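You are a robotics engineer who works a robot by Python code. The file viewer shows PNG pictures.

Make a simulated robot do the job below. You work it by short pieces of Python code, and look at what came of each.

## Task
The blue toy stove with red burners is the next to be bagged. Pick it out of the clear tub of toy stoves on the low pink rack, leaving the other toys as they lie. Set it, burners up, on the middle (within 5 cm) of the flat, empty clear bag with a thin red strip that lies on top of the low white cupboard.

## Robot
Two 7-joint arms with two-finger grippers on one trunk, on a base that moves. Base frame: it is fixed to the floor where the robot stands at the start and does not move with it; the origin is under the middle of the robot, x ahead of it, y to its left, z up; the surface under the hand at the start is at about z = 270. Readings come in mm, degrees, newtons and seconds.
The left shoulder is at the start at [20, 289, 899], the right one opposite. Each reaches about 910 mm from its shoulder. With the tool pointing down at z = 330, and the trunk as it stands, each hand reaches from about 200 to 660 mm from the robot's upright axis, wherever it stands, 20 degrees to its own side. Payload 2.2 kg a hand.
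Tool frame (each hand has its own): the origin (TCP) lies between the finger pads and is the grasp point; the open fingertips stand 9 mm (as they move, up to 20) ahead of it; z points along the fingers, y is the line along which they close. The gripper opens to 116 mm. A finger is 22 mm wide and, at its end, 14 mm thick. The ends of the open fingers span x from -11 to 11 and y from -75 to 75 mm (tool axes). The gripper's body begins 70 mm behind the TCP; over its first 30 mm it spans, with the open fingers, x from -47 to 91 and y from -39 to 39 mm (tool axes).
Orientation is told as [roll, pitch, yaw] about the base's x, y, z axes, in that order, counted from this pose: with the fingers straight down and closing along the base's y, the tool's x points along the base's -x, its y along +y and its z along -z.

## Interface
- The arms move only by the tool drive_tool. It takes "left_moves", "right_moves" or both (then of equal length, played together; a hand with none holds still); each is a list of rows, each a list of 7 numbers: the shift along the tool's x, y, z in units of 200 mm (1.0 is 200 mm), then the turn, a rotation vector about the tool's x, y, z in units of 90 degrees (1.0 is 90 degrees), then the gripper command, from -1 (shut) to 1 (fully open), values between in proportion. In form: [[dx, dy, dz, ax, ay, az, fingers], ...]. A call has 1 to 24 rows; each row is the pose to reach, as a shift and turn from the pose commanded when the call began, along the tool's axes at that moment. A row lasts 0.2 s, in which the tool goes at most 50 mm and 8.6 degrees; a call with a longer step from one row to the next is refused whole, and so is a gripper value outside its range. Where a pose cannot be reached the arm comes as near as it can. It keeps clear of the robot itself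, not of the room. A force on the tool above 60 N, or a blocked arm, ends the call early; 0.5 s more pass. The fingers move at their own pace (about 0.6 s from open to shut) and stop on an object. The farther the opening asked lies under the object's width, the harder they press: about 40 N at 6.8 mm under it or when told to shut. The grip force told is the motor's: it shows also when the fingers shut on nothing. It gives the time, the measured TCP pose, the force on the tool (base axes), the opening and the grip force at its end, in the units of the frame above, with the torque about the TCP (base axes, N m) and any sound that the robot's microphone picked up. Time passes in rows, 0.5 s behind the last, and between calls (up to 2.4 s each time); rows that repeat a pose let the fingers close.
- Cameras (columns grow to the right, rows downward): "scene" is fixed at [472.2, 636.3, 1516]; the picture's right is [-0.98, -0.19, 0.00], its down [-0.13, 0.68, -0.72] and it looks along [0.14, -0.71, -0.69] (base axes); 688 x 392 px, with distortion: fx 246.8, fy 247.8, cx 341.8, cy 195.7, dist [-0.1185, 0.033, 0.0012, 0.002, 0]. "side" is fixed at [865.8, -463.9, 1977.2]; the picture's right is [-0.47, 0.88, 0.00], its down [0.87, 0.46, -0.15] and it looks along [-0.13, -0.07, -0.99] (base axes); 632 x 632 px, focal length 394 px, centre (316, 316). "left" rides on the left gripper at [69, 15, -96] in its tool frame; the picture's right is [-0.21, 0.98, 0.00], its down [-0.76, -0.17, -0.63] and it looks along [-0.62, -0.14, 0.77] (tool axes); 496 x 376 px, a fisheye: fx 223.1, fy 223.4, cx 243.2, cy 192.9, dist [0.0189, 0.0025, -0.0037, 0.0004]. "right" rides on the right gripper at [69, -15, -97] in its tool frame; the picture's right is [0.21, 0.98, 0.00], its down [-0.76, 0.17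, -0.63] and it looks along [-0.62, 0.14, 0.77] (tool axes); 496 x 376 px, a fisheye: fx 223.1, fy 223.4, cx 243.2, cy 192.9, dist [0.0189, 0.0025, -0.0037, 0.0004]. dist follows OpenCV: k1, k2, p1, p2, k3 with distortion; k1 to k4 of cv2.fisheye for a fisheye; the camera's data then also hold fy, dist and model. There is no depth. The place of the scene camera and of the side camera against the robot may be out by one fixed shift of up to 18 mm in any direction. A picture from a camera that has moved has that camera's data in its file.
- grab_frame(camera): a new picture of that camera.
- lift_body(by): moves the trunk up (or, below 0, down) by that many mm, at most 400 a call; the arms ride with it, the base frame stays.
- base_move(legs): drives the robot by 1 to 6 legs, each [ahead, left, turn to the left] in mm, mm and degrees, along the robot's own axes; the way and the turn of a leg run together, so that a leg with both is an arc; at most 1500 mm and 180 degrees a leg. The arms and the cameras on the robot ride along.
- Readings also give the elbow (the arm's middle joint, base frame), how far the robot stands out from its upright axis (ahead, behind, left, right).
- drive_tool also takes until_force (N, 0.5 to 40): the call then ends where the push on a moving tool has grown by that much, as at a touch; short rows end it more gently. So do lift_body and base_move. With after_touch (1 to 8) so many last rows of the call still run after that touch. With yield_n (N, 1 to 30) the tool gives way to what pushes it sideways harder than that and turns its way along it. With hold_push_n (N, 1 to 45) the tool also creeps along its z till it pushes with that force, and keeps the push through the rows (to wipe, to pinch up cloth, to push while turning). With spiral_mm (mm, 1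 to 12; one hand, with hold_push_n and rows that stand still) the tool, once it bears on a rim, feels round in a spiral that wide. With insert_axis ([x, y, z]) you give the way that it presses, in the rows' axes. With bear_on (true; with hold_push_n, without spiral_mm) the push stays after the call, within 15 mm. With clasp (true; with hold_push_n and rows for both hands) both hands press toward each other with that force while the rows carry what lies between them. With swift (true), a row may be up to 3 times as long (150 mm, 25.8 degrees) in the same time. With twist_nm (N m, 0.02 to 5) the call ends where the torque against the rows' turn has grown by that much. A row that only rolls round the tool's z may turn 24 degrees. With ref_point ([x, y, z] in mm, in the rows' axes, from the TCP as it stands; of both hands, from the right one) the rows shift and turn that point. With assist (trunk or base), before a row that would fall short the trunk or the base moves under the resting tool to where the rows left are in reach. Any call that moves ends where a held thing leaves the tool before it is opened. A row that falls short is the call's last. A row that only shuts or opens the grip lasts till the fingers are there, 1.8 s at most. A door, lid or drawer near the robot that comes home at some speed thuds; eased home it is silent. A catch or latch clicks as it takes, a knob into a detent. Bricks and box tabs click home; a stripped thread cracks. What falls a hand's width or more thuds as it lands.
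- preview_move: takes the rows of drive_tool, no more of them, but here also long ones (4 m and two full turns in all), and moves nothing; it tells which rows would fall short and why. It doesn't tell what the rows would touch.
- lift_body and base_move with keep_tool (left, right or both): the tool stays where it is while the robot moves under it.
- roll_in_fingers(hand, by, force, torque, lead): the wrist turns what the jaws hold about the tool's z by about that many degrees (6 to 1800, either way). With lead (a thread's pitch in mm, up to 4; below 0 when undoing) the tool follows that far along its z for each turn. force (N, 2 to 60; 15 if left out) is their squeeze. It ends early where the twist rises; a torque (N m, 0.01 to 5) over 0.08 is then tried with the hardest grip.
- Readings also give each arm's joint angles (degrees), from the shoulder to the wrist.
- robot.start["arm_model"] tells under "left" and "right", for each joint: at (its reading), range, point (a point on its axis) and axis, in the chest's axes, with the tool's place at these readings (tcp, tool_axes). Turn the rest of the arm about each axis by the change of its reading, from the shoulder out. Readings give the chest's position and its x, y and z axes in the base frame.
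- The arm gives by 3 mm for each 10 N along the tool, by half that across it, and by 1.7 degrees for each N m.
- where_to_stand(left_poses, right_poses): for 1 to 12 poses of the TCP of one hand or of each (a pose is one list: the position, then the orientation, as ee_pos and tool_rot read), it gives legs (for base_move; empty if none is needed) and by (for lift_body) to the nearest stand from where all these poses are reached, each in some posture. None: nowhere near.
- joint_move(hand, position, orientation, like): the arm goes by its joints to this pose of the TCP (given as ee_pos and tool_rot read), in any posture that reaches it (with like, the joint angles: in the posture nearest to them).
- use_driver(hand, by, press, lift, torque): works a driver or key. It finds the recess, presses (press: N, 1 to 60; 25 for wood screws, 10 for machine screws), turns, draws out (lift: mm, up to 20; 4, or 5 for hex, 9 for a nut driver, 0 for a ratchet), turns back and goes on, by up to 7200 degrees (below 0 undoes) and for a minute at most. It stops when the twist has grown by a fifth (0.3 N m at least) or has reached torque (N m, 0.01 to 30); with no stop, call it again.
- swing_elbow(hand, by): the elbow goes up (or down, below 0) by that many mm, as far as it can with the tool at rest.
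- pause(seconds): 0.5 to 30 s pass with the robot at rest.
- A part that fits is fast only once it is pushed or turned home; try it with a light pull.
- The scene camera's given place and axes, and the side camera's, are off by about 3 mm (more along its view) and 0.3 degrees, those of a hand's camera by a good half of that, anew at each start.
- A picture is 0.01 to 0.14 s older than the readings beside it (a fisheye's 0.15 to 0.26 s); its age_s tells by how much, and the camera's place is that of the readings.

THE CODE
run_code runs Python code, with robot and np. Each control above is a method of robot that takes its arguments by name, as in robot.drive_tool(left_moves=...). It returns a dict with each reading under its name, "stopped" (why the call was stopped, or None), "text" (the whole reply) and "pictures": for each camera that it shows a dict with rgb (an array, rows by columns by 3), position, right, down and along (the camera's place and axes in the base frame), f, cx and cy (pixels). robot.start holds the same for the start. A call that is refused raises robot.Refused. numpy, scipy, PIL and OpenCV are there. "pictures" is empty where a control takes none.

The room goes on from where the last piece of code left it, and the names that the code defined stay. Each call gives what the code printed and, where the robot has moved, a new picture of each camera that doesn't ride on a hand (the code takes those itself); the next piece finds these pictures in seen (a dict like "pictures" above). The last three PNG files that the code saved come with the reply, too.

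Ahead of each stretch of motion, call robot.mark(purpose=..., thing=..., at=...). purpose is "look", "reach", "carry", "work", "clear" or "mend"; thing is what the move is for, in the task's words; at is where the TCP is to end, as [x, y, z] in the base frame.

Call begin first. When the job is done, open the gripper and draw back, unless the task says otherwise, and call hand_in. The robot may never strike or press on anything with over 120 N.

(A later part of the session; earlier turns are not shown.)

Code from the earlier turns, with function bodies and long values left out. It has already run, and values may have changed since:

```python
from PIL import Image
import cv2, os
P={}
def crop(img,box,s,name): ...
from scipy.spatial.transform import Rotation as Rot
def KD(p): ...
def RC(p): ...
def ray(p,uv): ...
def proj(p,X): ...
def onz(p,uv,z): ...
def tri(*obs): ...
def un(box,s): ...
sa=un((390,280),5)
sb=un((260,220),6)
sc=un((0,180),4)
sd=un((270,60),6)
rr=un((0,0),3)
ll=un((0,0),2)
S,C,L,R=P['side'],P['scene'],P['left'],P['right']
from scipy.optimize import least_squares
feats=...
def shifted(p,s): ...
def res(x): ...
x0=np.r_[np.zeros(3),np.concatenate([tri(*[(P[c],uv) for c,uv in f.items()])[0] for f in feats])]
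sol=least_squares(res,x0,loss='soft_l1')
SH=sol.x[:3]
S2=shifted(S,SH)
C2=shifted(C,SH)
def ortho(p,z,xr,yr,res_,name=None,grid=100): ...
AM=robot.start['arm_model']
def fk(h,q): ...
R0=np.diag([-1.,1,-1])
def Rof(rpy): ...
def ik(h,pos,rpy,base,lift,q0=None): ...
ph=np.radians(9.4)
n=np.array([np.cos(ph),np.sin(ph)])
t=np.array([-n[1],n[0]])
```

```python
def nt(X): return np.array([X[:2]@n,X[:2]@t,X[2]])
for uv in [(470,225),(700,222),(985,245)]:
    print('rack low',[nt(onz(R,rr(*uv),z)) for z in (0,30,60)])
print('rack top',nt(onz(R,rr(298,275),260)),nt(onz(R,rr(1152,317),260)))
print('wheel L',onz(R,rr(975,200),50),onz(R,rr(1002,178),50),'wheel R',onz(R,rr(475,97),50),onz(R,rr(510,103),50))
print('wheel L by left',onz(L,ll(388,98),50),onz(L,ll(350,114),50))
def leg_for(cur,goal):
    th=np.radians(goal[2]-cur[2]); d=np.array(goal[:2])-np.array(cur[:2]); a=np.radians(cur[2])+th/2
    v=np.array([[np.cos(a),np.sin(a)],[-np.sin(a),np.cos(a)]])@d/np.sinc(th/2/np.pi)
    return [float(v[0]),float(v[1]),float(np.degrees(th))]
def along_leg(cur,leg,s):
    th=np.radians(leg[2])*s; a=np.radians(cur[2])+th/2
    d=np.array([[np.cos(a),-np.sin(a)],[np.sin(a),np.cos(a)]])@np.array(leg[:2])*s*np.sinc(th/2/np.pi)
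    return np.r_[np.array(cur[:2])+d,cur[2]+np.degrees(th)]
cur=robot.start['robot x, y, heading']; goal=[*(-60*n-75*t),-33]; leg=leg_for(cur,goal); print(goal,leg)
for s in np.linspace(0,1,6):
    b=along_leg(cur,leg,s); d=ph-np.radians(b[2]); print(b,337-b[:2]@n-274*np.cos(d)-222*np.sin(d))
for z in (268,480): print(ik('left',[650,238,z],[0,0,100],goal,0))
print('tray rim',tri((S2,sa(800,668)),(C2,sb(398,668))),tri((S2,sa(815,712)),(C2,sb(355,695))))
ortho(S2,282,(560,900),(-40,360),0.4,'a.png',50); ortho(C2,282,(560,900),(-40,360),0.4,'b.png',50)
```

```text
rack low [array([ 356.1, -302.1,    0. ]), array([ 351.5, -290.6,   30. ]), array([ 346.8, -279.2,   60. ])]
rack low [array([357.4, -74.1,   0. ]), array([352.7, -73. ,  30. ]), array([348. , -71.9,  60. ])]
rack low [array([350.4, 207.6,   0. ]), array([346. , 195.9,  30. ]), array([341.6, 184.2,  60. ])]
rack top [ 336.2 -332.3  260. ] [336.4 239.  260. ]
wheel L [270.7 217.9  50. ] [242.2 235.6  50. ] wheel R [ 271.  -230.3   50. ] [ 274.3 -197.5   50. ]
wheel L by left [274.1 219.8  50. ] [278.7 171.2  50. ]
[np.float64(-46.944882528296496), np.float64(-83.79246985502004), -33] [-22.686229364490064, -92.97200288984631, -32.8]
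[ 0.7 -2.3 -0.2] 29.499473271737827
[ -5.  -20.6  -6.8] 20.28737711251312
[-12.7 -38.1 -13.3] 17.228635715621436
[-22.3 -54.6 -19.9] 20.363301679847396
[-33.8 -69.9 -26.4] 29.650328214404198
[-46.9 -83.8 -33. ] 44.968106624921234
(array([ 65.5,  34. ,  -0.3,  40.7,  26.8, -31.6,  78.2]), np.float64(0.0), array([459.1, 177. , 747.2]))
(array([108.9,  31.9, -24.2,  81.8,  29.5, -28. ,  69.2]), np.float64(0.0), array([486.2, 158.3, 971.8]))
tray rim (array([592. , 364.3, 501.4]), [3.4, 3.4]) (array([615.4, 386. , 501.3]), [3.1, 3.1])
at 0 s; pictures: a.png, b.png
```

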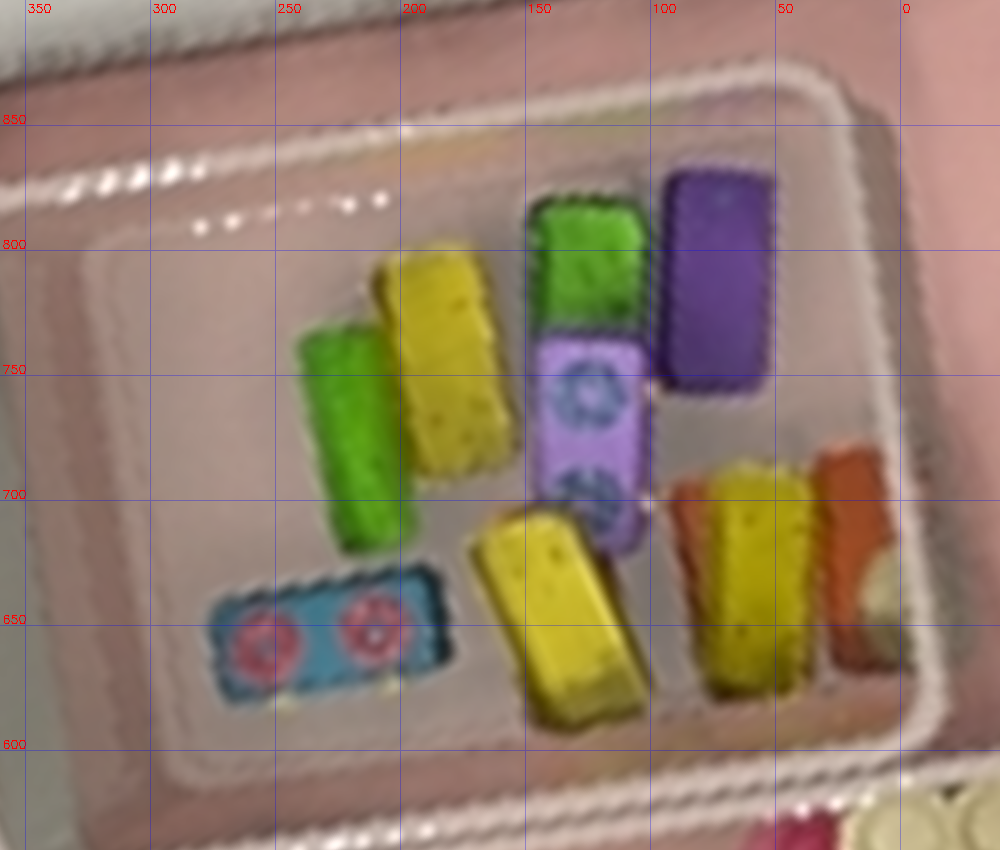

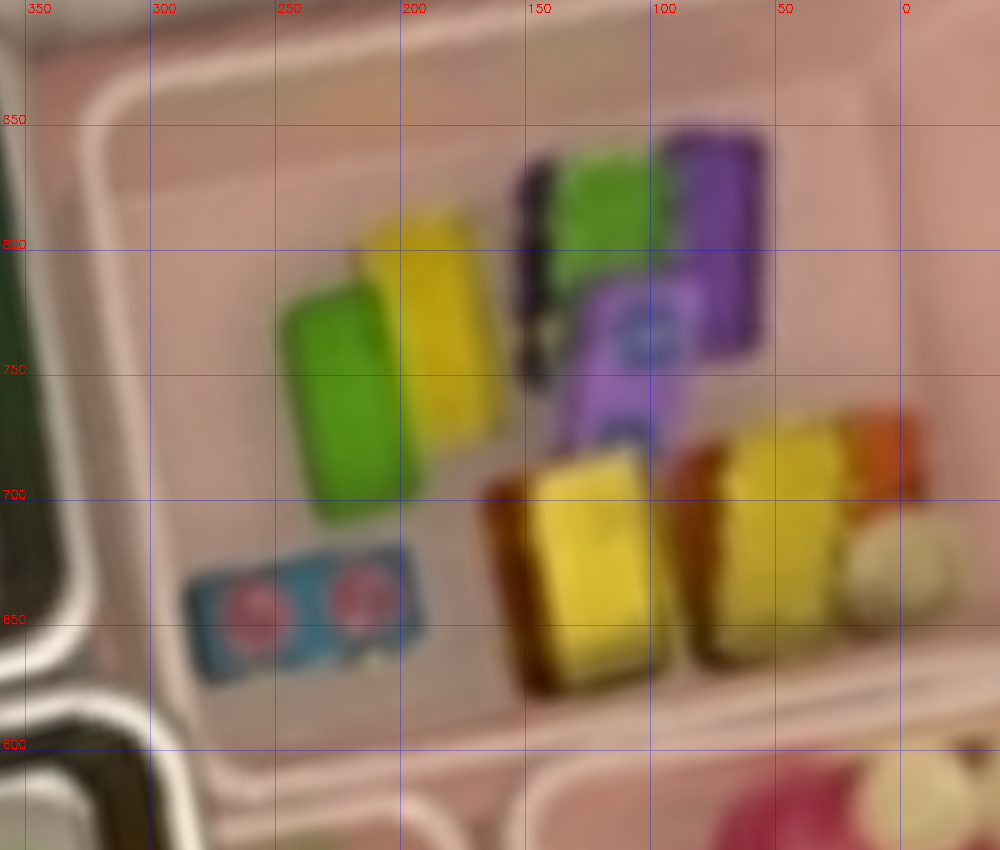

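```python
for uv in [(556,366),(563,360),(600,369),(628,378),(548,405)]:
    X=onz(S2,uv,501); print(uv,X,nt(X))
for uv in [(381,340),(375,331),(384,388),(335,329)]:
    X=onz(C2,uv,501); print(uv,X,nt(X))
for uv in [(560,470),(700,425),(900,350),(520,530)]:
    X=onz(L,ll(*uv),501); print(uv,X,nt(X))
for s in np.linspace(0,1,11):
    b=along_leg(cur,leg,s); a=np.radians(b[2]); Rb=np.array([[np.cos(a),-np.sin(a)],[np.sin(a),np.cos(a)]])
    print(round(s,1),nt(np.r_[b[:2]+Rb@[359,396],485]))
```

```text
(556, 366) [420. 318. 501.] [466.3 245.1 501. ]
(563, 360) [387.3 332.4 501. ] [436.4 264.6 501. ]
(600, 369) [353.9 466.  501. ] [425.3 401.9 501. ]
(628, 378) [336.3 569.4 501. ] [424.7 506.8 501. ]
(548, 405) [564.5 346.9 501. ] [613.6 250.  501. ]
(381, 340) [384.1 358.6 501. ] [437.5 291.  501. ]
(375, 331) [409.9 329.9 501. ] [458.3 258.5 501. ]
(384, 388) [359.6 511.5 501. ] [438.3 445.9 501. ]
(335, 329) [562.5 351.5 501. ] [612.3 254.9 501. ]
(560, 470) [388.8 333.8 501. ] [438.1 265.9 501. ]
(700, 425) [379.4 378.5 501. ] [436.1 311.5 501. ]
(900, 350) [364.8 455.5 501. ] [434.3 389.8 501. ]
(520, 530) [420.2 316.1 501. ] [466.2 243.2 501. ]
0.0 [420.3 328.2 485. ]
0.1 [434.5 295.  485. ]
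0.2 [446.8 260.9 485. ]
0.3 [457.1 226.3 485. ]
0.4 [465.4 191.1 485. ]
0.5 [471.7 155.5 485. ]
0.6 [475.9 119.6 485. ]
0.7 [478.   83.5 485. ]
0.8 [478.1  47.4 485. ]
0.9 [476.2  11.3 485. ]
1.0 [472.1 -24.6 485. ]
at 0 s; pictures: none, as the robot has not moved
```

```python
from scipy.spatial.transform import Slerp
def g_of(w): return float(np.clip(2*w/116-1,-1,1))
def rows_from(p0,Rc,poses):
    return [[*map(float,Rc.T@(np.array(p)-p0)/200),*map(float,Rot.from_matrix(Rc.T@Rm).as_rotvec()/(np.pi/2)),float(g)] for p,Rm,g in poses]
def bez(pts,s):
    pts=[np.array(p,float) for p in pts]
    while len(pts)>1: pts=[a*(1-s)+b*s for a,b in zip(pts[:-1],pts[1:])]
    return pts[0]
def ease(u,a=.25):
    v=1/(1-a)
    return v*u*u/(2*a) if u<a else (1-v*(1-u)**2/(2*a) if u>1-a else v*(u-a/2))
def sweep(pts,Ra,Rb,N,g,a=.25):
    ss=np.linspace(0,1,300); c=np.array([bez(pts,s) for s in ss]); l=np.r_[0,np.cumsum(np.linalg.norm(np.diff(c,axis=0),axis=1))]
    sl=Slerp([0,1],Rot.from_matrix([Ra,Rb])); out=[]
    for i in range(1,N+1):
        e=min(1,ease(i/N,a)); out.append((bez(pts,np.interp(e*l[-1],l,ss)),sl(e).as_matrix(),g(i/N) if callable(g) else g))
    return out
def show(r):
    print(r['text'])
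p0=np.array(robot.start['left_ee_pos']); Rc=Rof(robot.start['left_tool_rot'])
poses=sweep([p0,[335,270,590],[590,235,560],[650,240,470]],Rc,Rof([0,0,100]),16,lambda u:g_of(np.interp(u,[.35,.8],[116,66])))
for p,Rm,g in poses:
    tips=[nt(p+Rm@np.array([x,y,18])) for x in(-11,11) for y in (-75,75)]
    print(nt(p),[tp for tp in tips if tp[0]>415 and tp[1]>225])
rows=rows_from(p0,Rc,poses); print(robot.preview_move(left_moves=rows)['text'])
```

```text
[394.9 256.  497.9] [array([416.7, 328.5, 479.8])]
[394.4 250.4 508.1] []
[398.8 240.  523.6] []
[414.5 224.9 539.3] [array([415.9, 300.6, 521.2])]
[439.2 209.4 549. ] [array([429.6, 284.5, 530.9])]
[466.7 195.7 552.9] [array([446.3, 268.7, 534.8]), array([426.2, 259.8, 534.9])]
[495.1 183.6 552.8] [array([464.4, 252.9, 534.8]), array([445.8, 241.1, 534.8])]
[523.9 172.7 549.7] [array([483.4, 236.8, 531.7])]
[552.6 162.7 544. ] []
[581.  153.8 535.7] []
[608.7 145.8 524.8] []
[635.4 138.9 510.7] []
[657.1 134.2 495.3] []
[671.  131.7 482.1] []
[678.3 130.8 473.2] []
[680.5 130.6 470. ] []
every row is in reach
at 0 s; pictures: scene, side
```

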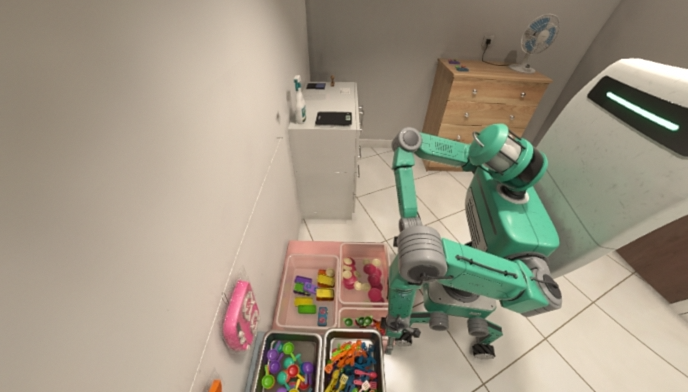

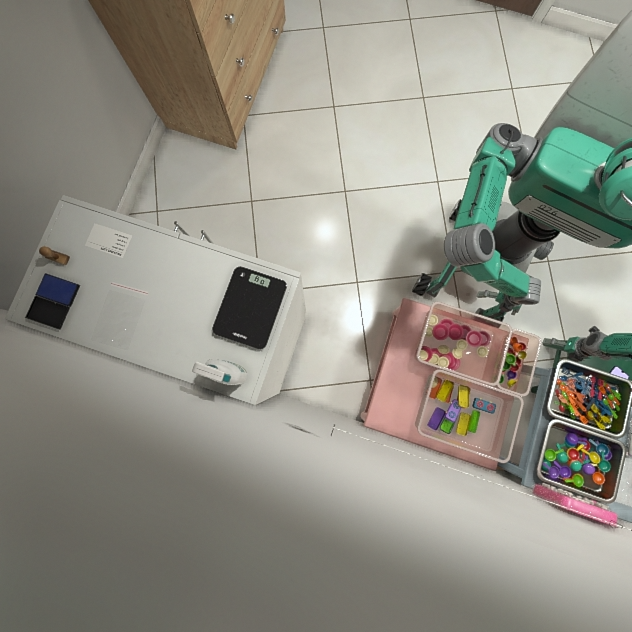

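```python
robot.mark(purpose='reach',thing='blue toy stove with red burners',at=[650,240,470])
r=robot.drive_tool(left_moves=rows); show(r)
L1=robot.grab_frame(camera='left')['pictures']['left']
crop(L1['rgb'],(0,0,496,376),3,'a.png')
```

```text
time: 4.4
left_ee_pos: [650.9, 240.0, 471.5]
left_tool_rot: [-0.2, -0.3, 99.8]
left_ft_force: [-1.2, -0.2, -0.2]
left_moment: [0.03, 0.0, 0.0]
left_width: 64.0
left_grasp_force: 0.1
left_joint angles: [92.3, -14.3, -23.5, 48.4, 32.3, -48.5, 90.5]
left_elbow: [376.4, 210.4, 884.9]
right_ee_pos: [327.9, 8.1, 562.8]
right_tool_rot: [-0.1, 0.1, 0.0]
right_ft_force: [-0.4, 0.2, 0.3]
right_moment: [-0.03, 0.0, 0.06]
right_width: 114.5
right_grasp_force: 0.1
right_joint angles: [105.2, -1.0, 55.4, 112.2, 92.2, 52.6, -72.3]
right_elbow: [377.1, -257.7, 976.2]
left joints allow a turn about the tool's z of: [290.0, -90.0]
trunk travel left (down, up): [-43.0, 447.0]
robot x, y, heading: [0.7, -2.3, -0.2]
stands out: [704.0, 274.0, 359.0, 357.0]
chest position: [4.3, 1.7, 898.9]
chest axes: [[1.0, 0.0, -0.0047], [0.0, 1.0, -0.0005], [0.0047, 0.0005, 1.0]]
at 4 s; pictures: scene, side, a.png
```

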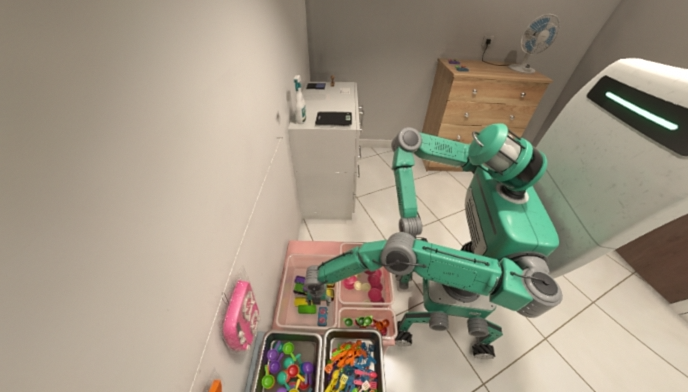

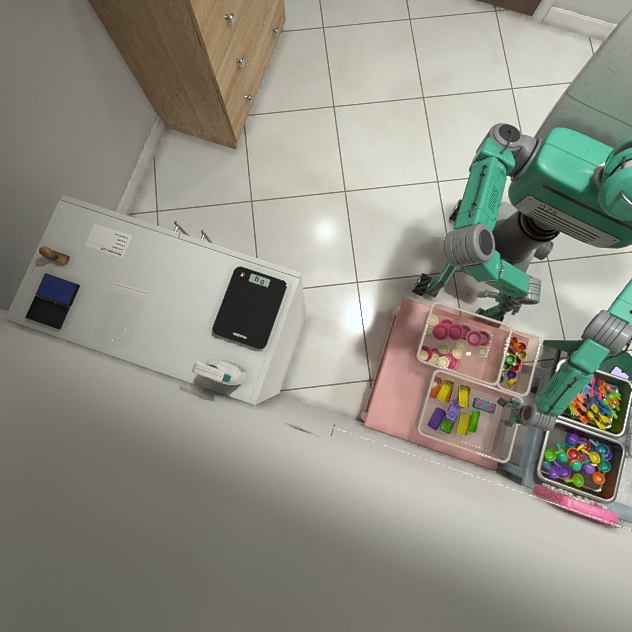

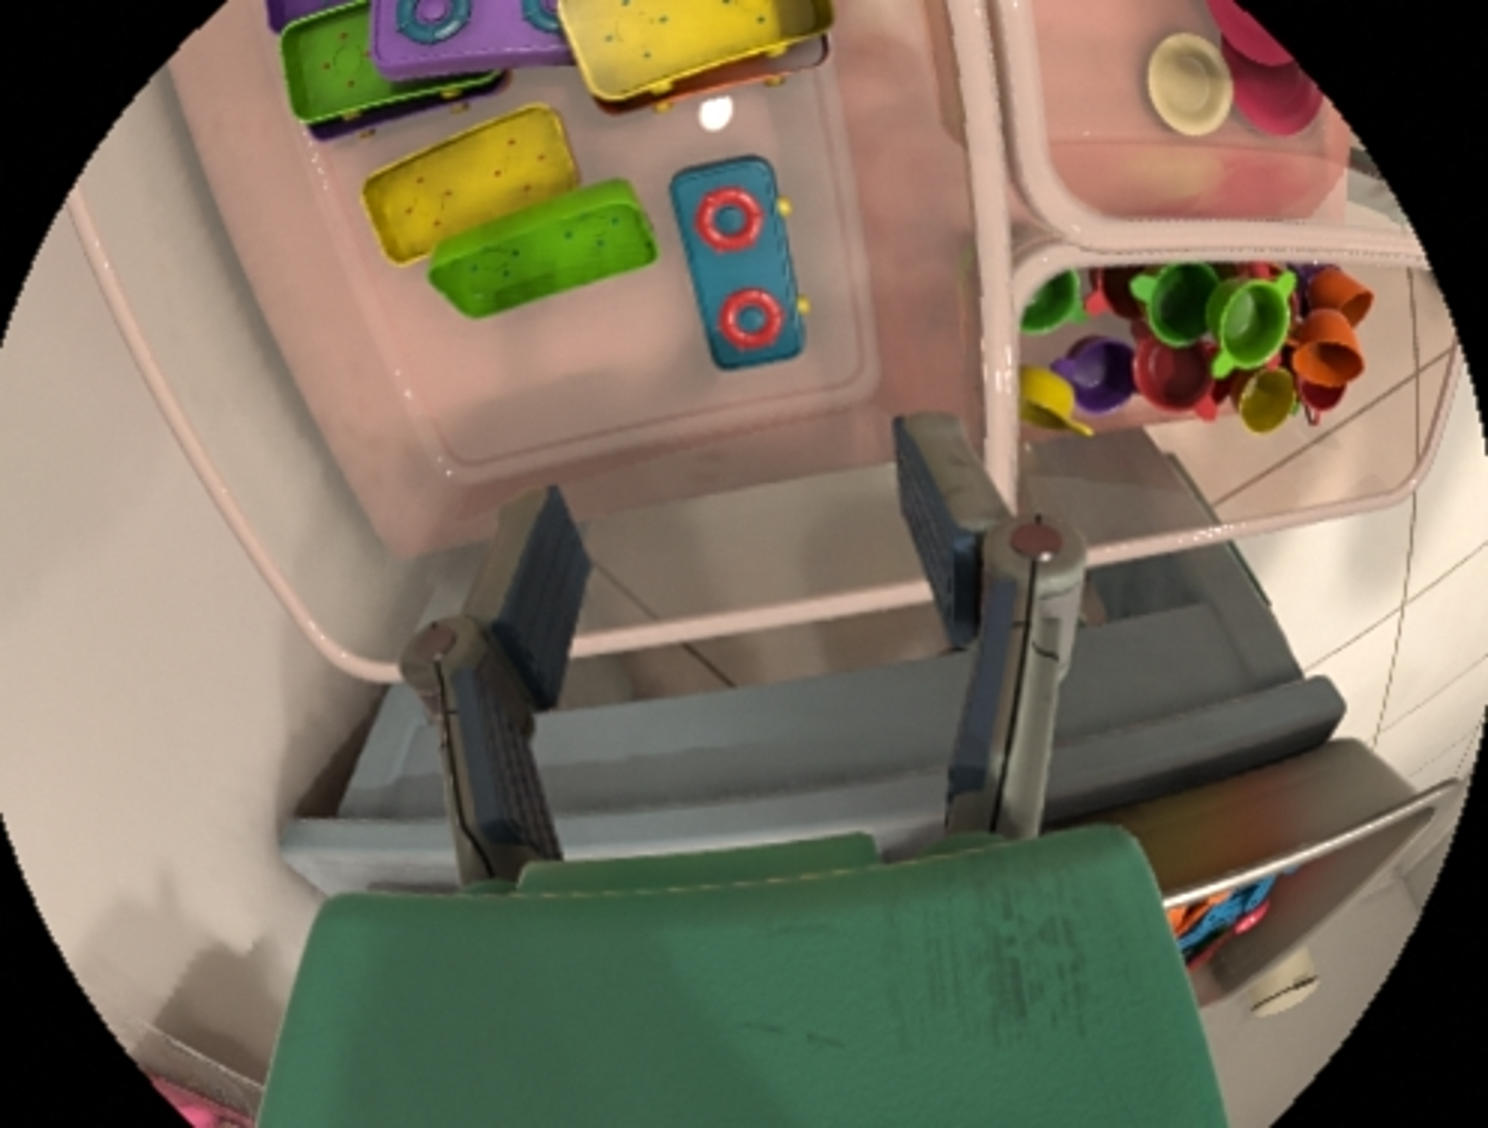

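```python
ortho(L1,280,(570,770),(140,340),0.2,'a.png',10)
print(tri((L1,rr(729,219)),(S2,sa(450,621)),(C2,sb(377,545)),(L,ll(451,483)),(R,rr(880,690))))
print(tri((L1,rr(729,219)),(L,ll(451,483))), tri((L1,rr(729,219)),(R,rr(880,690))))
print(tri((L1,rr(751,318)),(S2,sa(501,637)),(C2,sb(374,603))))
print('knobs',tri((L1,rr(784,207)),(L,ll(445,461))),tri((L1,rr(803,305)),(L,ll(481,455))))
print('plate',tri((L1,rr(1190,84)),(R,rr(876,455)),(L,ll(305,341))))
for uv in [(955,50),(975,200),(987,400),(600,635),(900,590)]: print('rim',nt(onz(L1,rr(*uv),397)))
for uv in [(845,200),(865,300),(700,430)]: print('bottom',nt(onz(L1,rr(*uv),262)))
crop(L['rgb'],(195,210,275,290),10,'b.png')
crop(seen['side']['rgb'],(460,360,580,460),8,'c.png')
```

```text
(array([653.1, 211.7, 281.8]), [2.2, 4.5, 7.0, 0.7, 0.5])
(array([651.1, 212.5, 282.8]), [0.2, 0.2]) (array([651.5, 211.7, 282.6]), [0.9, 0.9])
(array([645.2, 256.4, 281.6]), [1.8, 5.3, 6.4])
knobs (array([627.9, 210.6, 269.6]), [0.6, 0.6]) (array([620.3, 253.4, 275.7]), [0.2, 0.2])
plate (array([443.3, 132. , 275.3]), [1.2, 2.4, 2.4])
rim [611.3  51.6 397. ]
rim [610.8  90.3 397. ]
rim [610.3 147.9 397. ]
rim [747.7 213.7 397. ]
rim [640.5 214.4 397. ]
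bottom [626.2 107.1 262. ]
bottom [623.8 155.4 262. ]
bottom [714.5 207.5 262. ]
at 4 s; pictures: a.png, b.png, c.png
```

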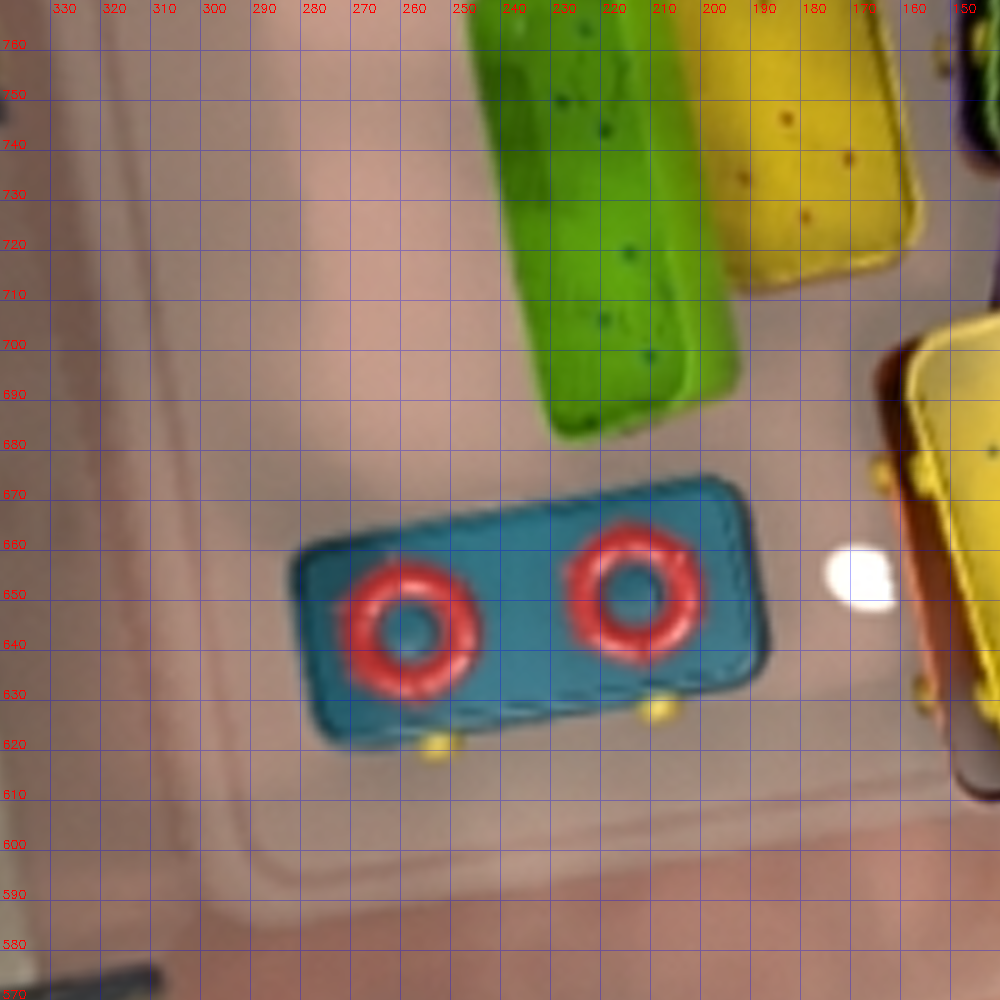

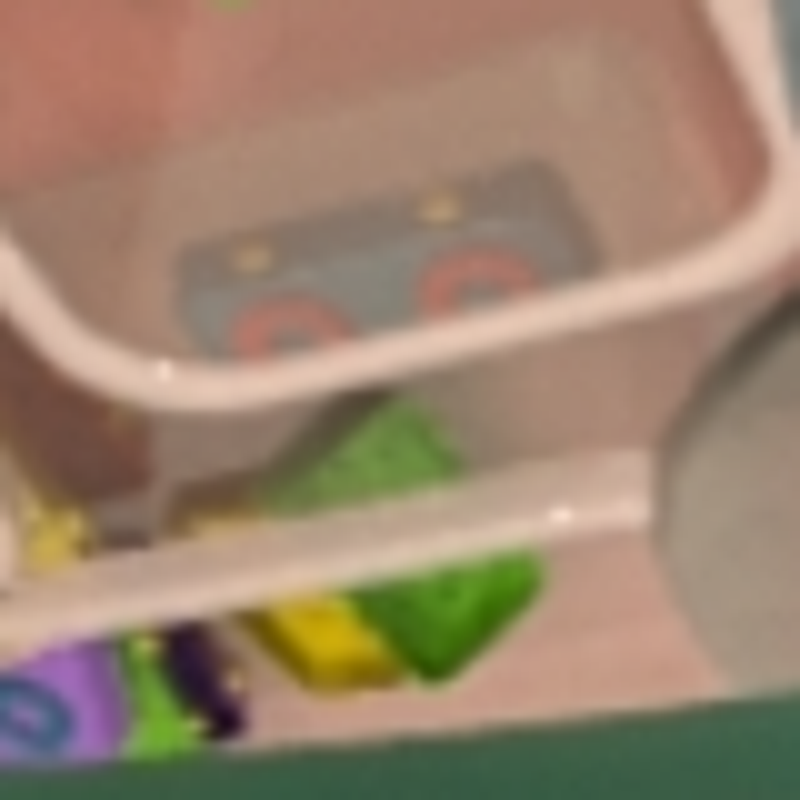

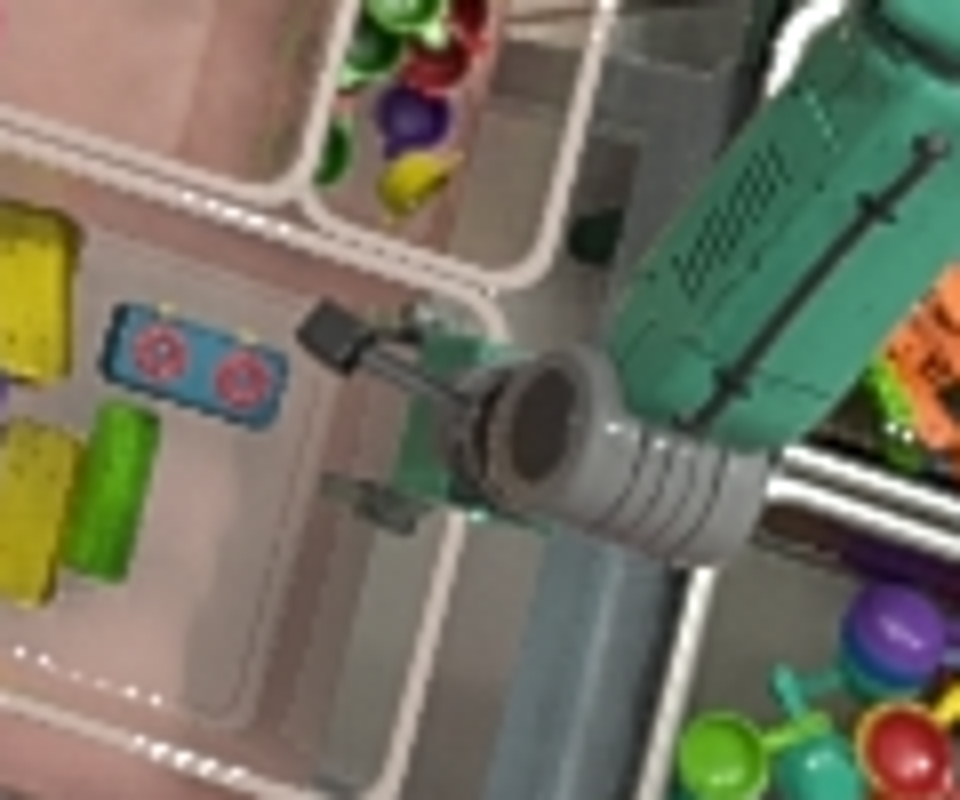

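```python
def intool(p,r,uv,x):
    o,d=ray(p,uv); Rm=Rof(r['left_tool_rot']); o=Rm.T@(o-np.array(r['left_ee_pos'])); d=Rm.T@d; return o+d*(x-o[0])/d[0]
for uv in [(1085,560),(402,665),(897,418),(960,420),(555,487),(503,505),(1040,830),(460,880)]: print(uv,intool(L1,r,rr(*uv),11))
robot.mark(purpose='reach',thing='blue toy stove with red burners',at=[650,240,470])
r=robot.base_move(legs=[leg],keep_tool='left'); show(r)
L2=robot.grab_frame(camera='left')['pictures']['left']
crop(L2['rgb'],(0,0,496,376),2,'a.png'); ortho(L2,280,(570,770),(140,340),0.2,'b.png',10)
```

```text
(1085, 560) [ 11.   50.8 -31.8]
(402, 665) [ 11.  -50.6 -30.5]
(897, 418) [11.  34.3 16.6]
(960, 420) [11.  45.3 11.9]
(555, 487) [ 11.  -33.7  15.4]
(503, 505) [ 11.  -44.8  12.9]
(1040, 830) [ 11.   32.1 -68.3]
(460, 880) [ 11.  -28.2 -67.3]
time: 9.6
left_ee_pos: [654.6, 232.1, 471.5]
left_tool_rot: [0.3, 0.0, 99.0]
left_ft_force: [0.4, -0.1, 0.5]
left_moment: [0.02, -0.02, -0.01]
left_width: 64.0
left_grasp_force: 0.0
left_joint angles: [107.2, 29.1, -27.0, 81.5, 38.2, -29.6, 63.1]
left_elbow: [486.2, 138.1, 963.1]
right_ee_pos: [229.8, -254.9, 564.4]
right_tool_rot: [-0.1, 0.0, -33.6]
right_ft_force: [0.5, -0.3, -0.1]
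right_moment: [0.01, 0.01, -0.02]
right_width: 114.5
right_grasp_force: 0.0
right_joint angles: [105.3, -0.6, 55.4, 112.5, 92.2, 52.5, -72.4]
right_elbow: [123.6, -505.7, 979.1]
trunk travel left (down, up): [-42.0, 448.0]
robot x, y, heading: [-49.4, -82.3, -33.7]
stands out: [469.0, 308.0, 706.0, 355.0]
chest position: [-42.3, -79.8, 896.6]
chest axes: [[0.833, -0.5533, -0.0044], [0.5533, 0.833, -0.0033], [0.0054, 0.0003, 1.0]]
at 10 s; pictures: scene, side, a.png, b.png
```

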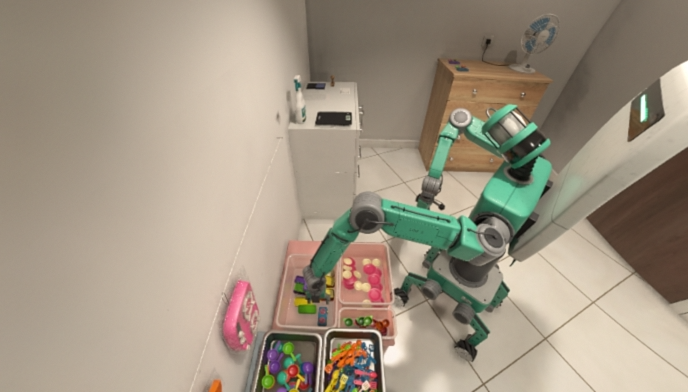

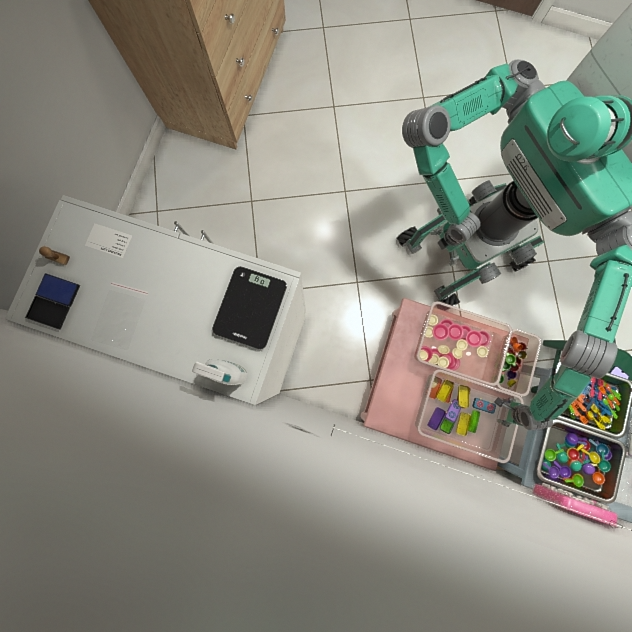

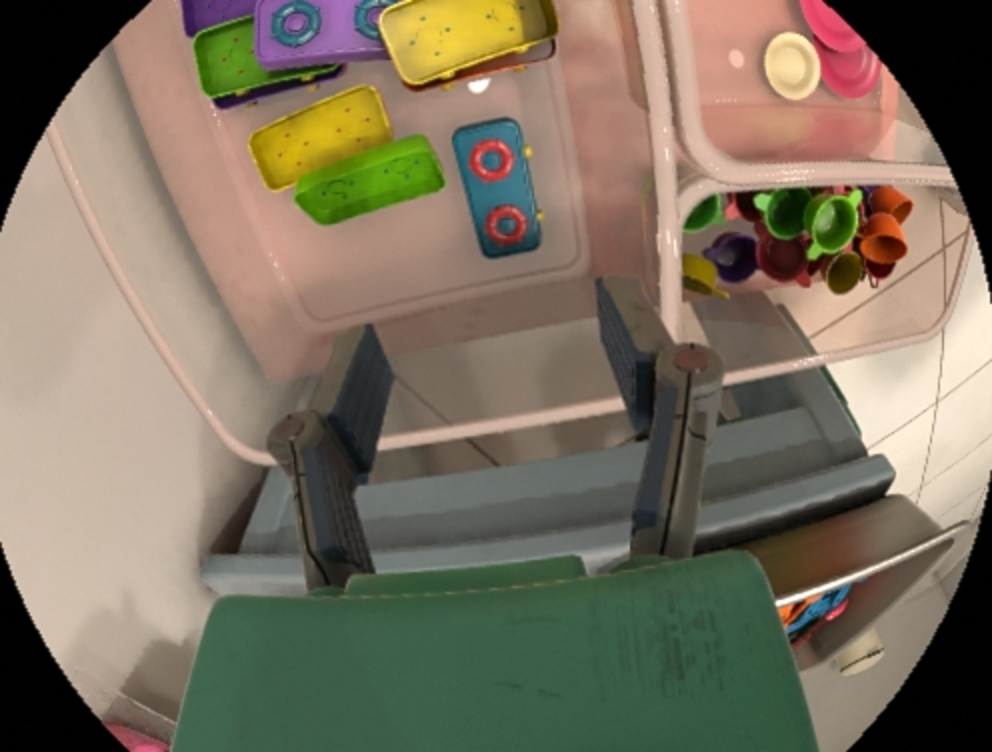

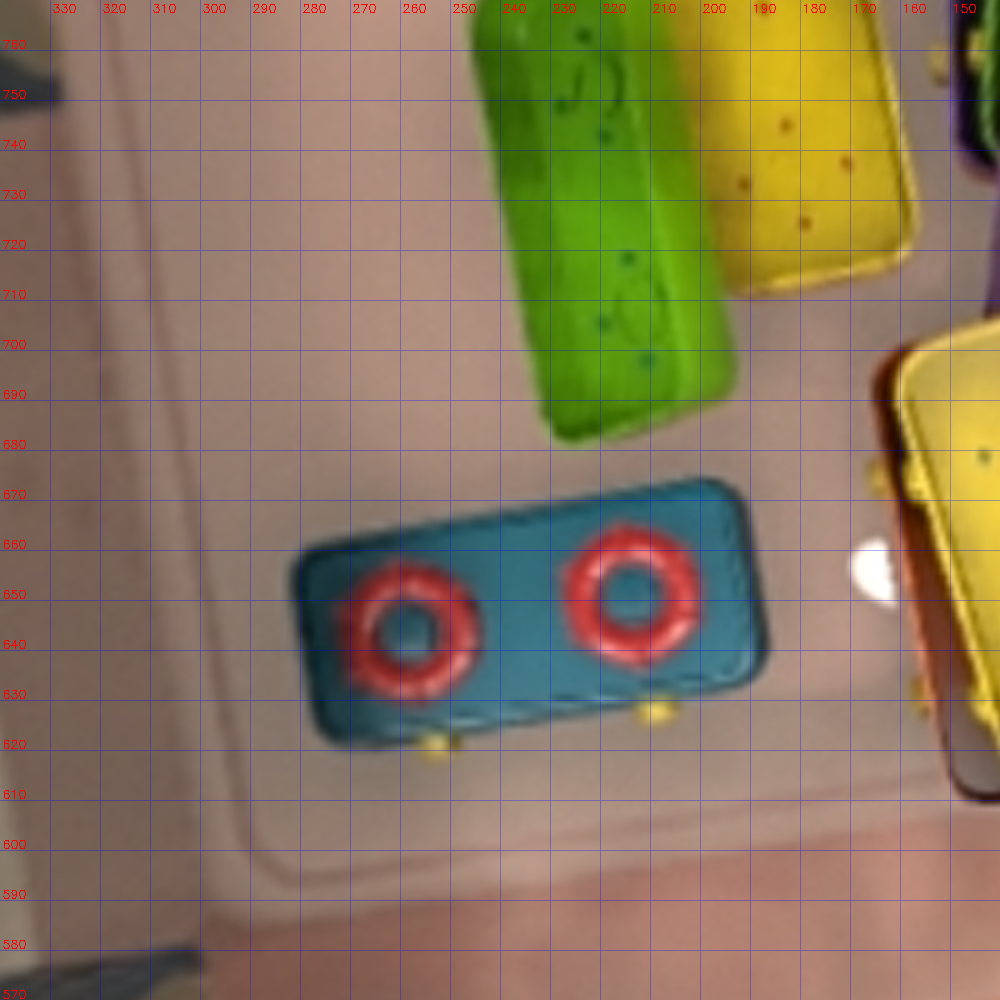

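```python
p0=np.array(r['left_ee_pos']); Rc=Rof(r['left_tool_rot']); RG=Rof([0,0,99.5])
poses=sweep([p0,[648,238,420],[647,239.3,380],[647,239.3,322]],Rc,RG,7,g_of(57))
rows=rows_from(p0,Rc,poses)
pv=robot.preview_move(left_moves=rows+rows_from(p0,Rc,[([647,239.3,280],RG,0)]))['text']; print(pv)
if 'every row' in pv:
    robot.mark(purpose='reach',thing='blue toy stove with red burners',at=[647,239.3,284])
    r=robot.drive_tool(left_moves=rows); show(r)
    L3=robot.grab_frame(camera='left')['pictures']['left']
    crop(L3['rgb'],(0,0,496,376),3,'a.png'); ortho(L3,280,(570,770),(140,340),0.2,'b.png',10)
```

```text
every row is in reach
time: 11.4
left_ee_pos: [648.2, 239.0, 321.1]
left_tool_rot: [0.1, -0.2, 99.5]
left_ft_force: [0.0, -0.5, 1.0]
left_moment: [-0.01, -0.01, 0.0]
left_width: 55.1
left_grasp_force: 0.1
left_joint angles: [80.6, 32.3, -13.6, 59.7, 41.7, -28.1, 65.0]
left_elbow: [487.5, 154.5, 817.8]
right_ee_pos: [229.7, -254.9, 564.5]
right_tool_rot: [-0.1, 0.0, -33.6]
right_ft_force: [0.3, -0.6, 0.3]
right_moment: [-0.01, -0.02, 0.0]
right_width: 114.5
right_grasp_force: 0.0
right_joint angles: [105.3, -0.6, 55.4, 112.5, 92.2, 52.5, -72.4]
right_elbow: [123.6, -505.7, 979.1]
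left joints allow a turn about the tool's z of: [290.0, -120.0]
trunk travel left (down, up): [-42.0, 448.0]
robot x, y, heading: [-49.4, -82.3, -33.7]
stands out: [461.0, 308.0, 707.0, 354.0]
chest position: [-42.3, -79.6, 896.7]
chest axes: [[0.8331, -0.5531, -0.0042], [0.5531, 0.8331, -0.0034], [0.0054, 0.0005, 1.0]]
at 11 s; pictures: scene, side, a.png, b.png
```

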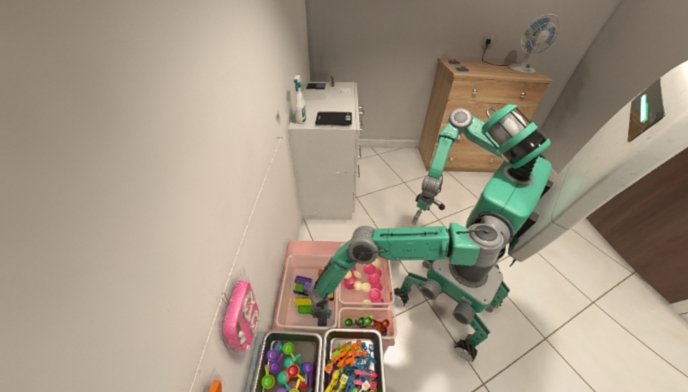

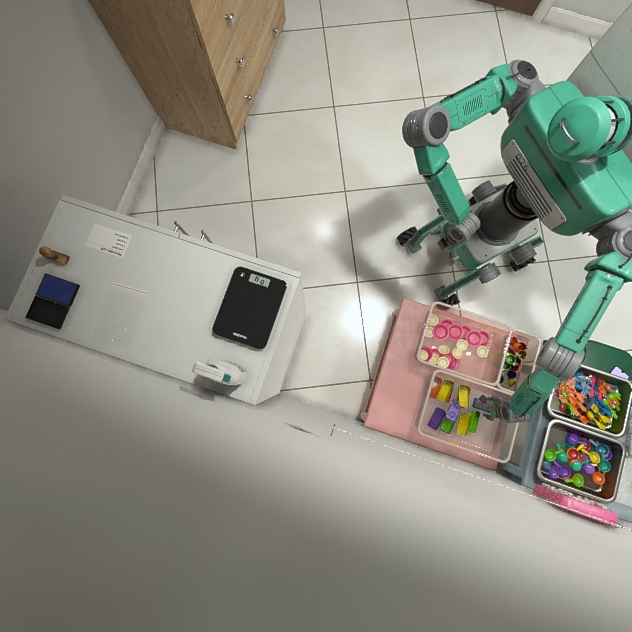

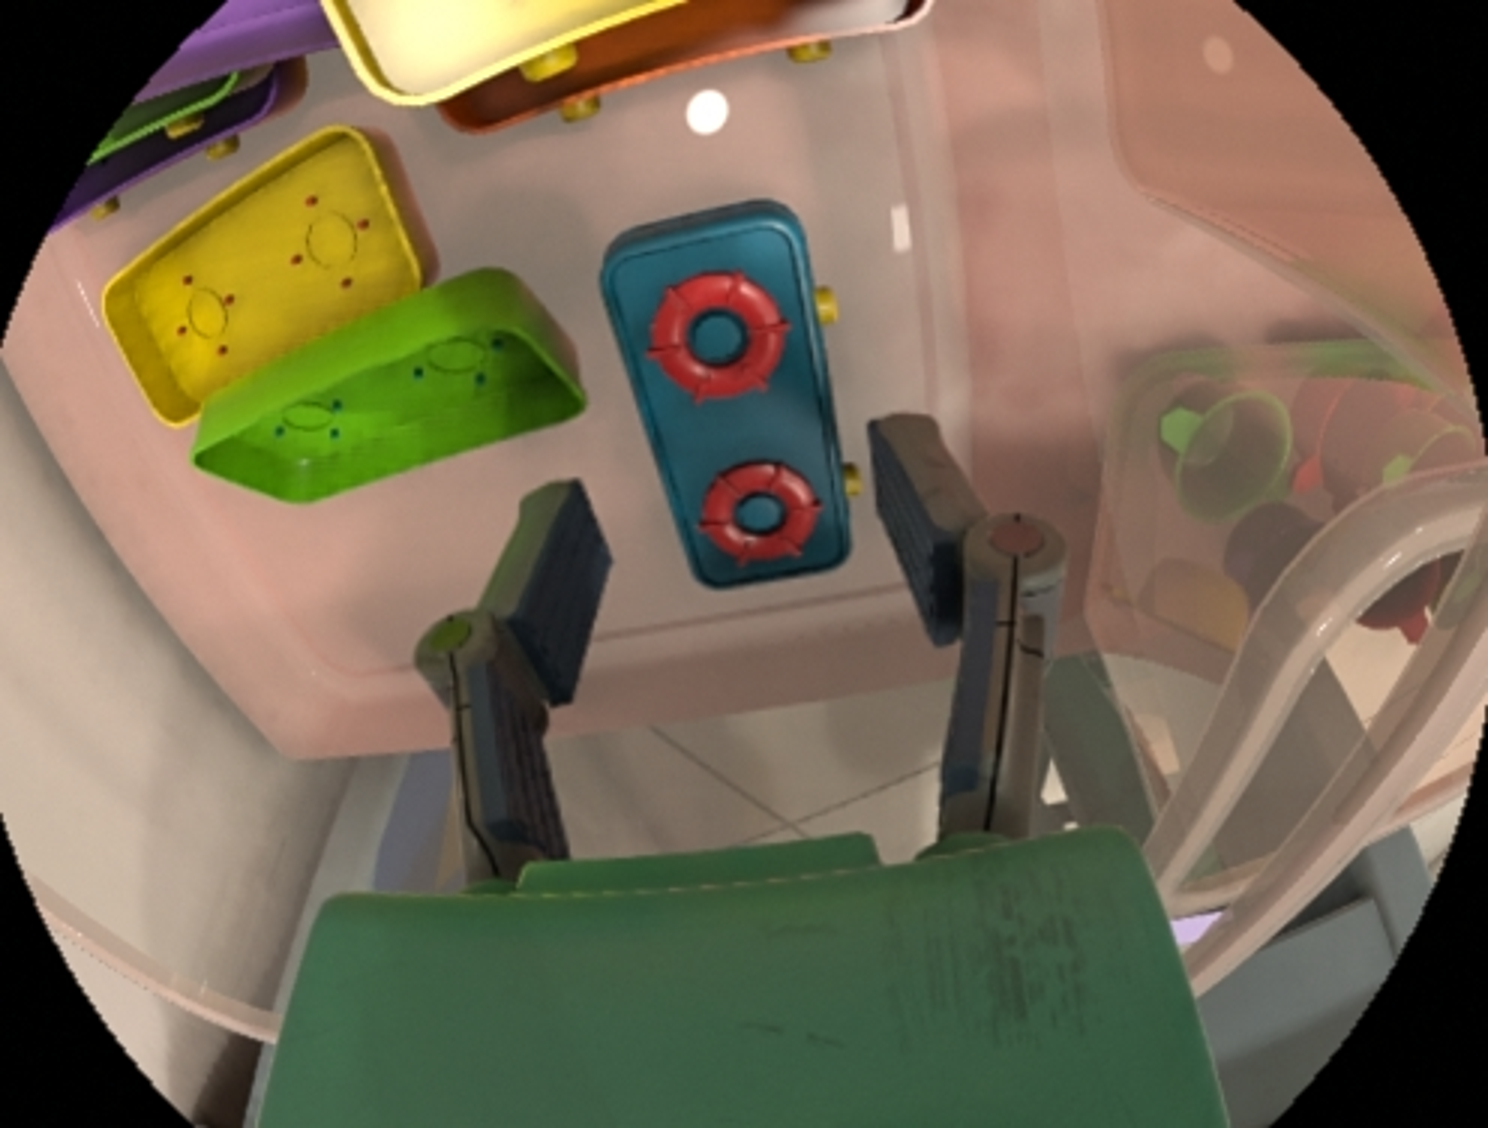

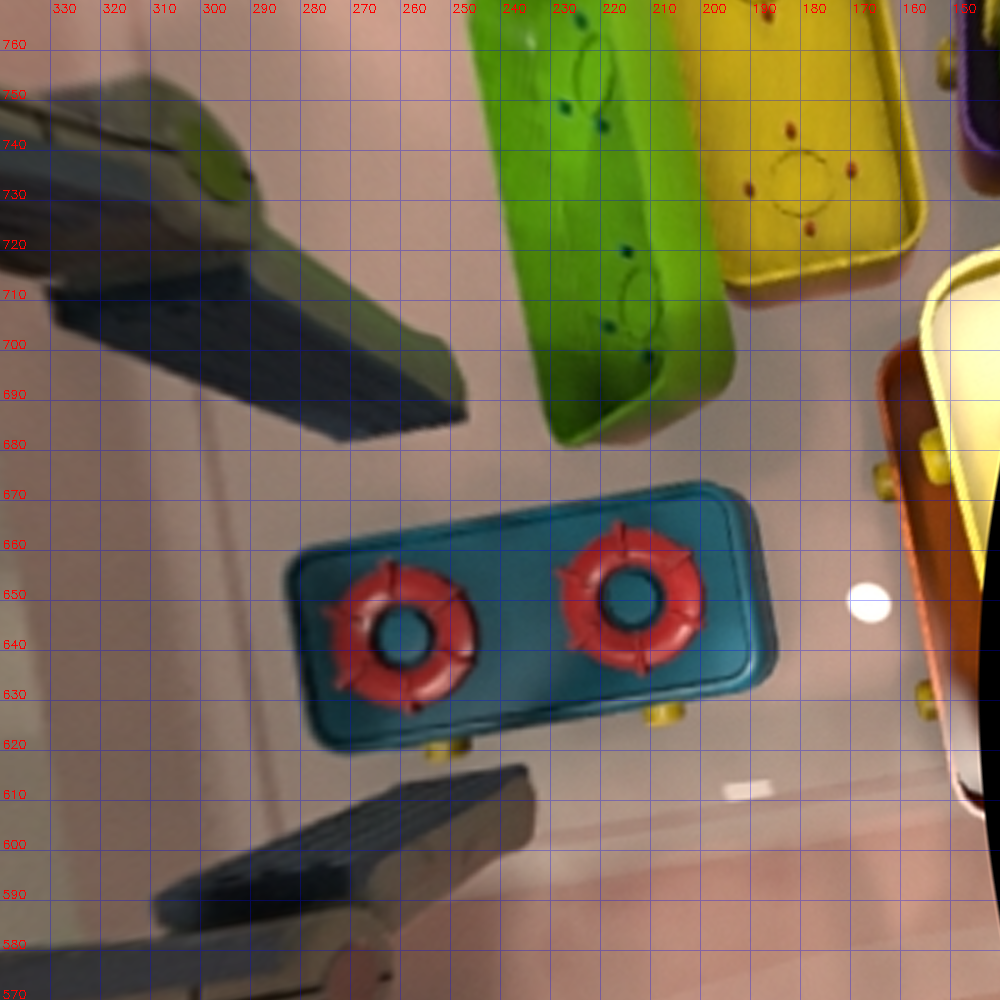

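```python
def o2uv(p,u,v,z=280,xr=770,yr=340,res_=.2): return proj(p,[xr-v*res_,yr-u*res_,z])[0]
def t2(a,b):
    X,e=tri((L2,o2uv(L2,*a)),(L3,o2uv(L3,*b))); return nt(X),e
print('b1',t2((632,595),(632,598)),'b2',t2((408,633),(403,637)))
print('knobs',t2((657,712),(664,714)),t2((440,747),(447,750)))
print('yellow dots',t2((786,125),(791,131)),t2((745,184),(749,190)),t2((805,223),(810,229)))
print('green corner',t2((572,442),(572,446)), 'green edge', nt(np.array([770-400*.2,340-546*.2,280])))
print('stove edges',[nt(np.array([770-v*.2,340-u*.2,280])) for u,v in [(500,511),(530,724)]])
for uv,x in [((868,422),11),((580,480),11),((612,560),-11),((876,505),-11)]: print(uv,intool(L3,r,rr(*uv),x),intool(L3,r,rr(*uv),x*.7))
print(nt(np.array(r['left_ee_pos'])))
```

```text
b1 (array([676.9, 104.8, 278.8]), [0.3, 0.3]) b2 (array([676.5, 149. , 282.8]), [0.4, 0.4])
knobs (array([652.3, 104.8, 271.2]), [0.5, 0.5]) (array([652.7, 148.6, 275.9]), [0.5, 0.5])
yellow dots (array([765.9,  58.3, 276.7]), [0.5, 0.5]) (array([755.7,  68.6, 276.1]), [0.3, 0.3]) (array([745.9,  57.7, 276. ]), [0.5, 0.5])
green corner (array([709.4, 112. , 277.8]), [0.3, 0.3]) green edge [718.4 115.  280. ]
stove edges [array([698. , 127.7, 280. ]), array([655. , 128.7, 280. ])]
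(868, 422) [11.  28.5 17.5] [ 7.7 29.2 23.9]
(580, 480) [ 11.  -29.   16.7] [  7.7 -31.4  23. ]
(612, 560) [-11.  -29.8  18.7] [ -7.7 -28.   13.9]
(876, 505) [-11.   28.6  21.6] [-7.7 28.1 16.8]
[678.5 129.9 321.1]
at 11 s; pictures: none, as the robot has not moved
```

```python
def onn(p,uv,nn):
    o,d=ray(p,uv); return nt(o+d*(nn-o[:2]@n)/(d[:2]@n))
lb=un((195,210),10)
for uv in [(525,158),(360,200),(200,240)]: print('bottom edge',onn(L,lb(*uv),655))
for uv in [(440,208),(252,257)]: print('knob',onn(L,lb(*uv),652))
print('burner',onn(L,lb(297,337),676.7),onn(L,lb(482,290),676.7))
print('yellow dots side-ish',tri((L3,rr(338,405)),(L1,rr(515,253))),tri((L3,rr(188,280)),(L1,rr(419,180))))
```

```text
bottom edge [655.  163.2 273.7]
bottom edge [655.  125.4 273.2]
bottom edge [655.   86.7 272.9]
knob [652.  145.4 284.3]
knob [652.  101.9 284.6]
burner [676.7 101.2 288. ] [676.7 144.9 287.4]
yellow dots side-ish (array([743.4, 219. , 281.5]), [0.1, 0.1]) (array([785.5, 179. , 273.1]), [0.1, 0.1])
at 11 s; pictures: none, as the robot has not moved
```

```python
def xy(nn,tt,z): return np.r_[nn*n+tt*t,z]
G=xy(676.2,128.6,291.5); print(G)
p0=np.array(r['left_ee_pos']); Rc=Rof(r['left_tool_rot'])
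poses=[([G[0],G[1],z],Rc,g_of(57)) for z in (311,301,291.5)]
robot.mark(purpose='reach',thing='blue toy stove with red burners',at=[float(v) for v in G])
r=robot.drive_tool(left_moves=rows_from(p0,Rc,poses),until_force=4)
def brief(r): print({k:r[k] for k in ['stopped','time','left_ee_pos','left_tool_rot','left_ft_force','left_moment','left_width','left_grasp_force']})
brief(r)
L4=robot.grab_frame(camera='left')['pictures']['left']
crop(L4['rgb'],(100,60,400,300),4,'a.png')
```

```text
[646.1 237.3 291.5]
{'stopped': None, 'time': 13.6, 'left_ee_pos': [645.7, 237.3, 293.1], 'left_tool_rot': [0.0, -0.1, 99.5], 'left_ft_force': [0.4, 0.1, -0.6], 'left_moment': [0.01, 0.04, 0.01], 'left_width': 55.1, 'left_grasp_force': 0.0}
at 14 s; pictures: scene, side, a.png
```

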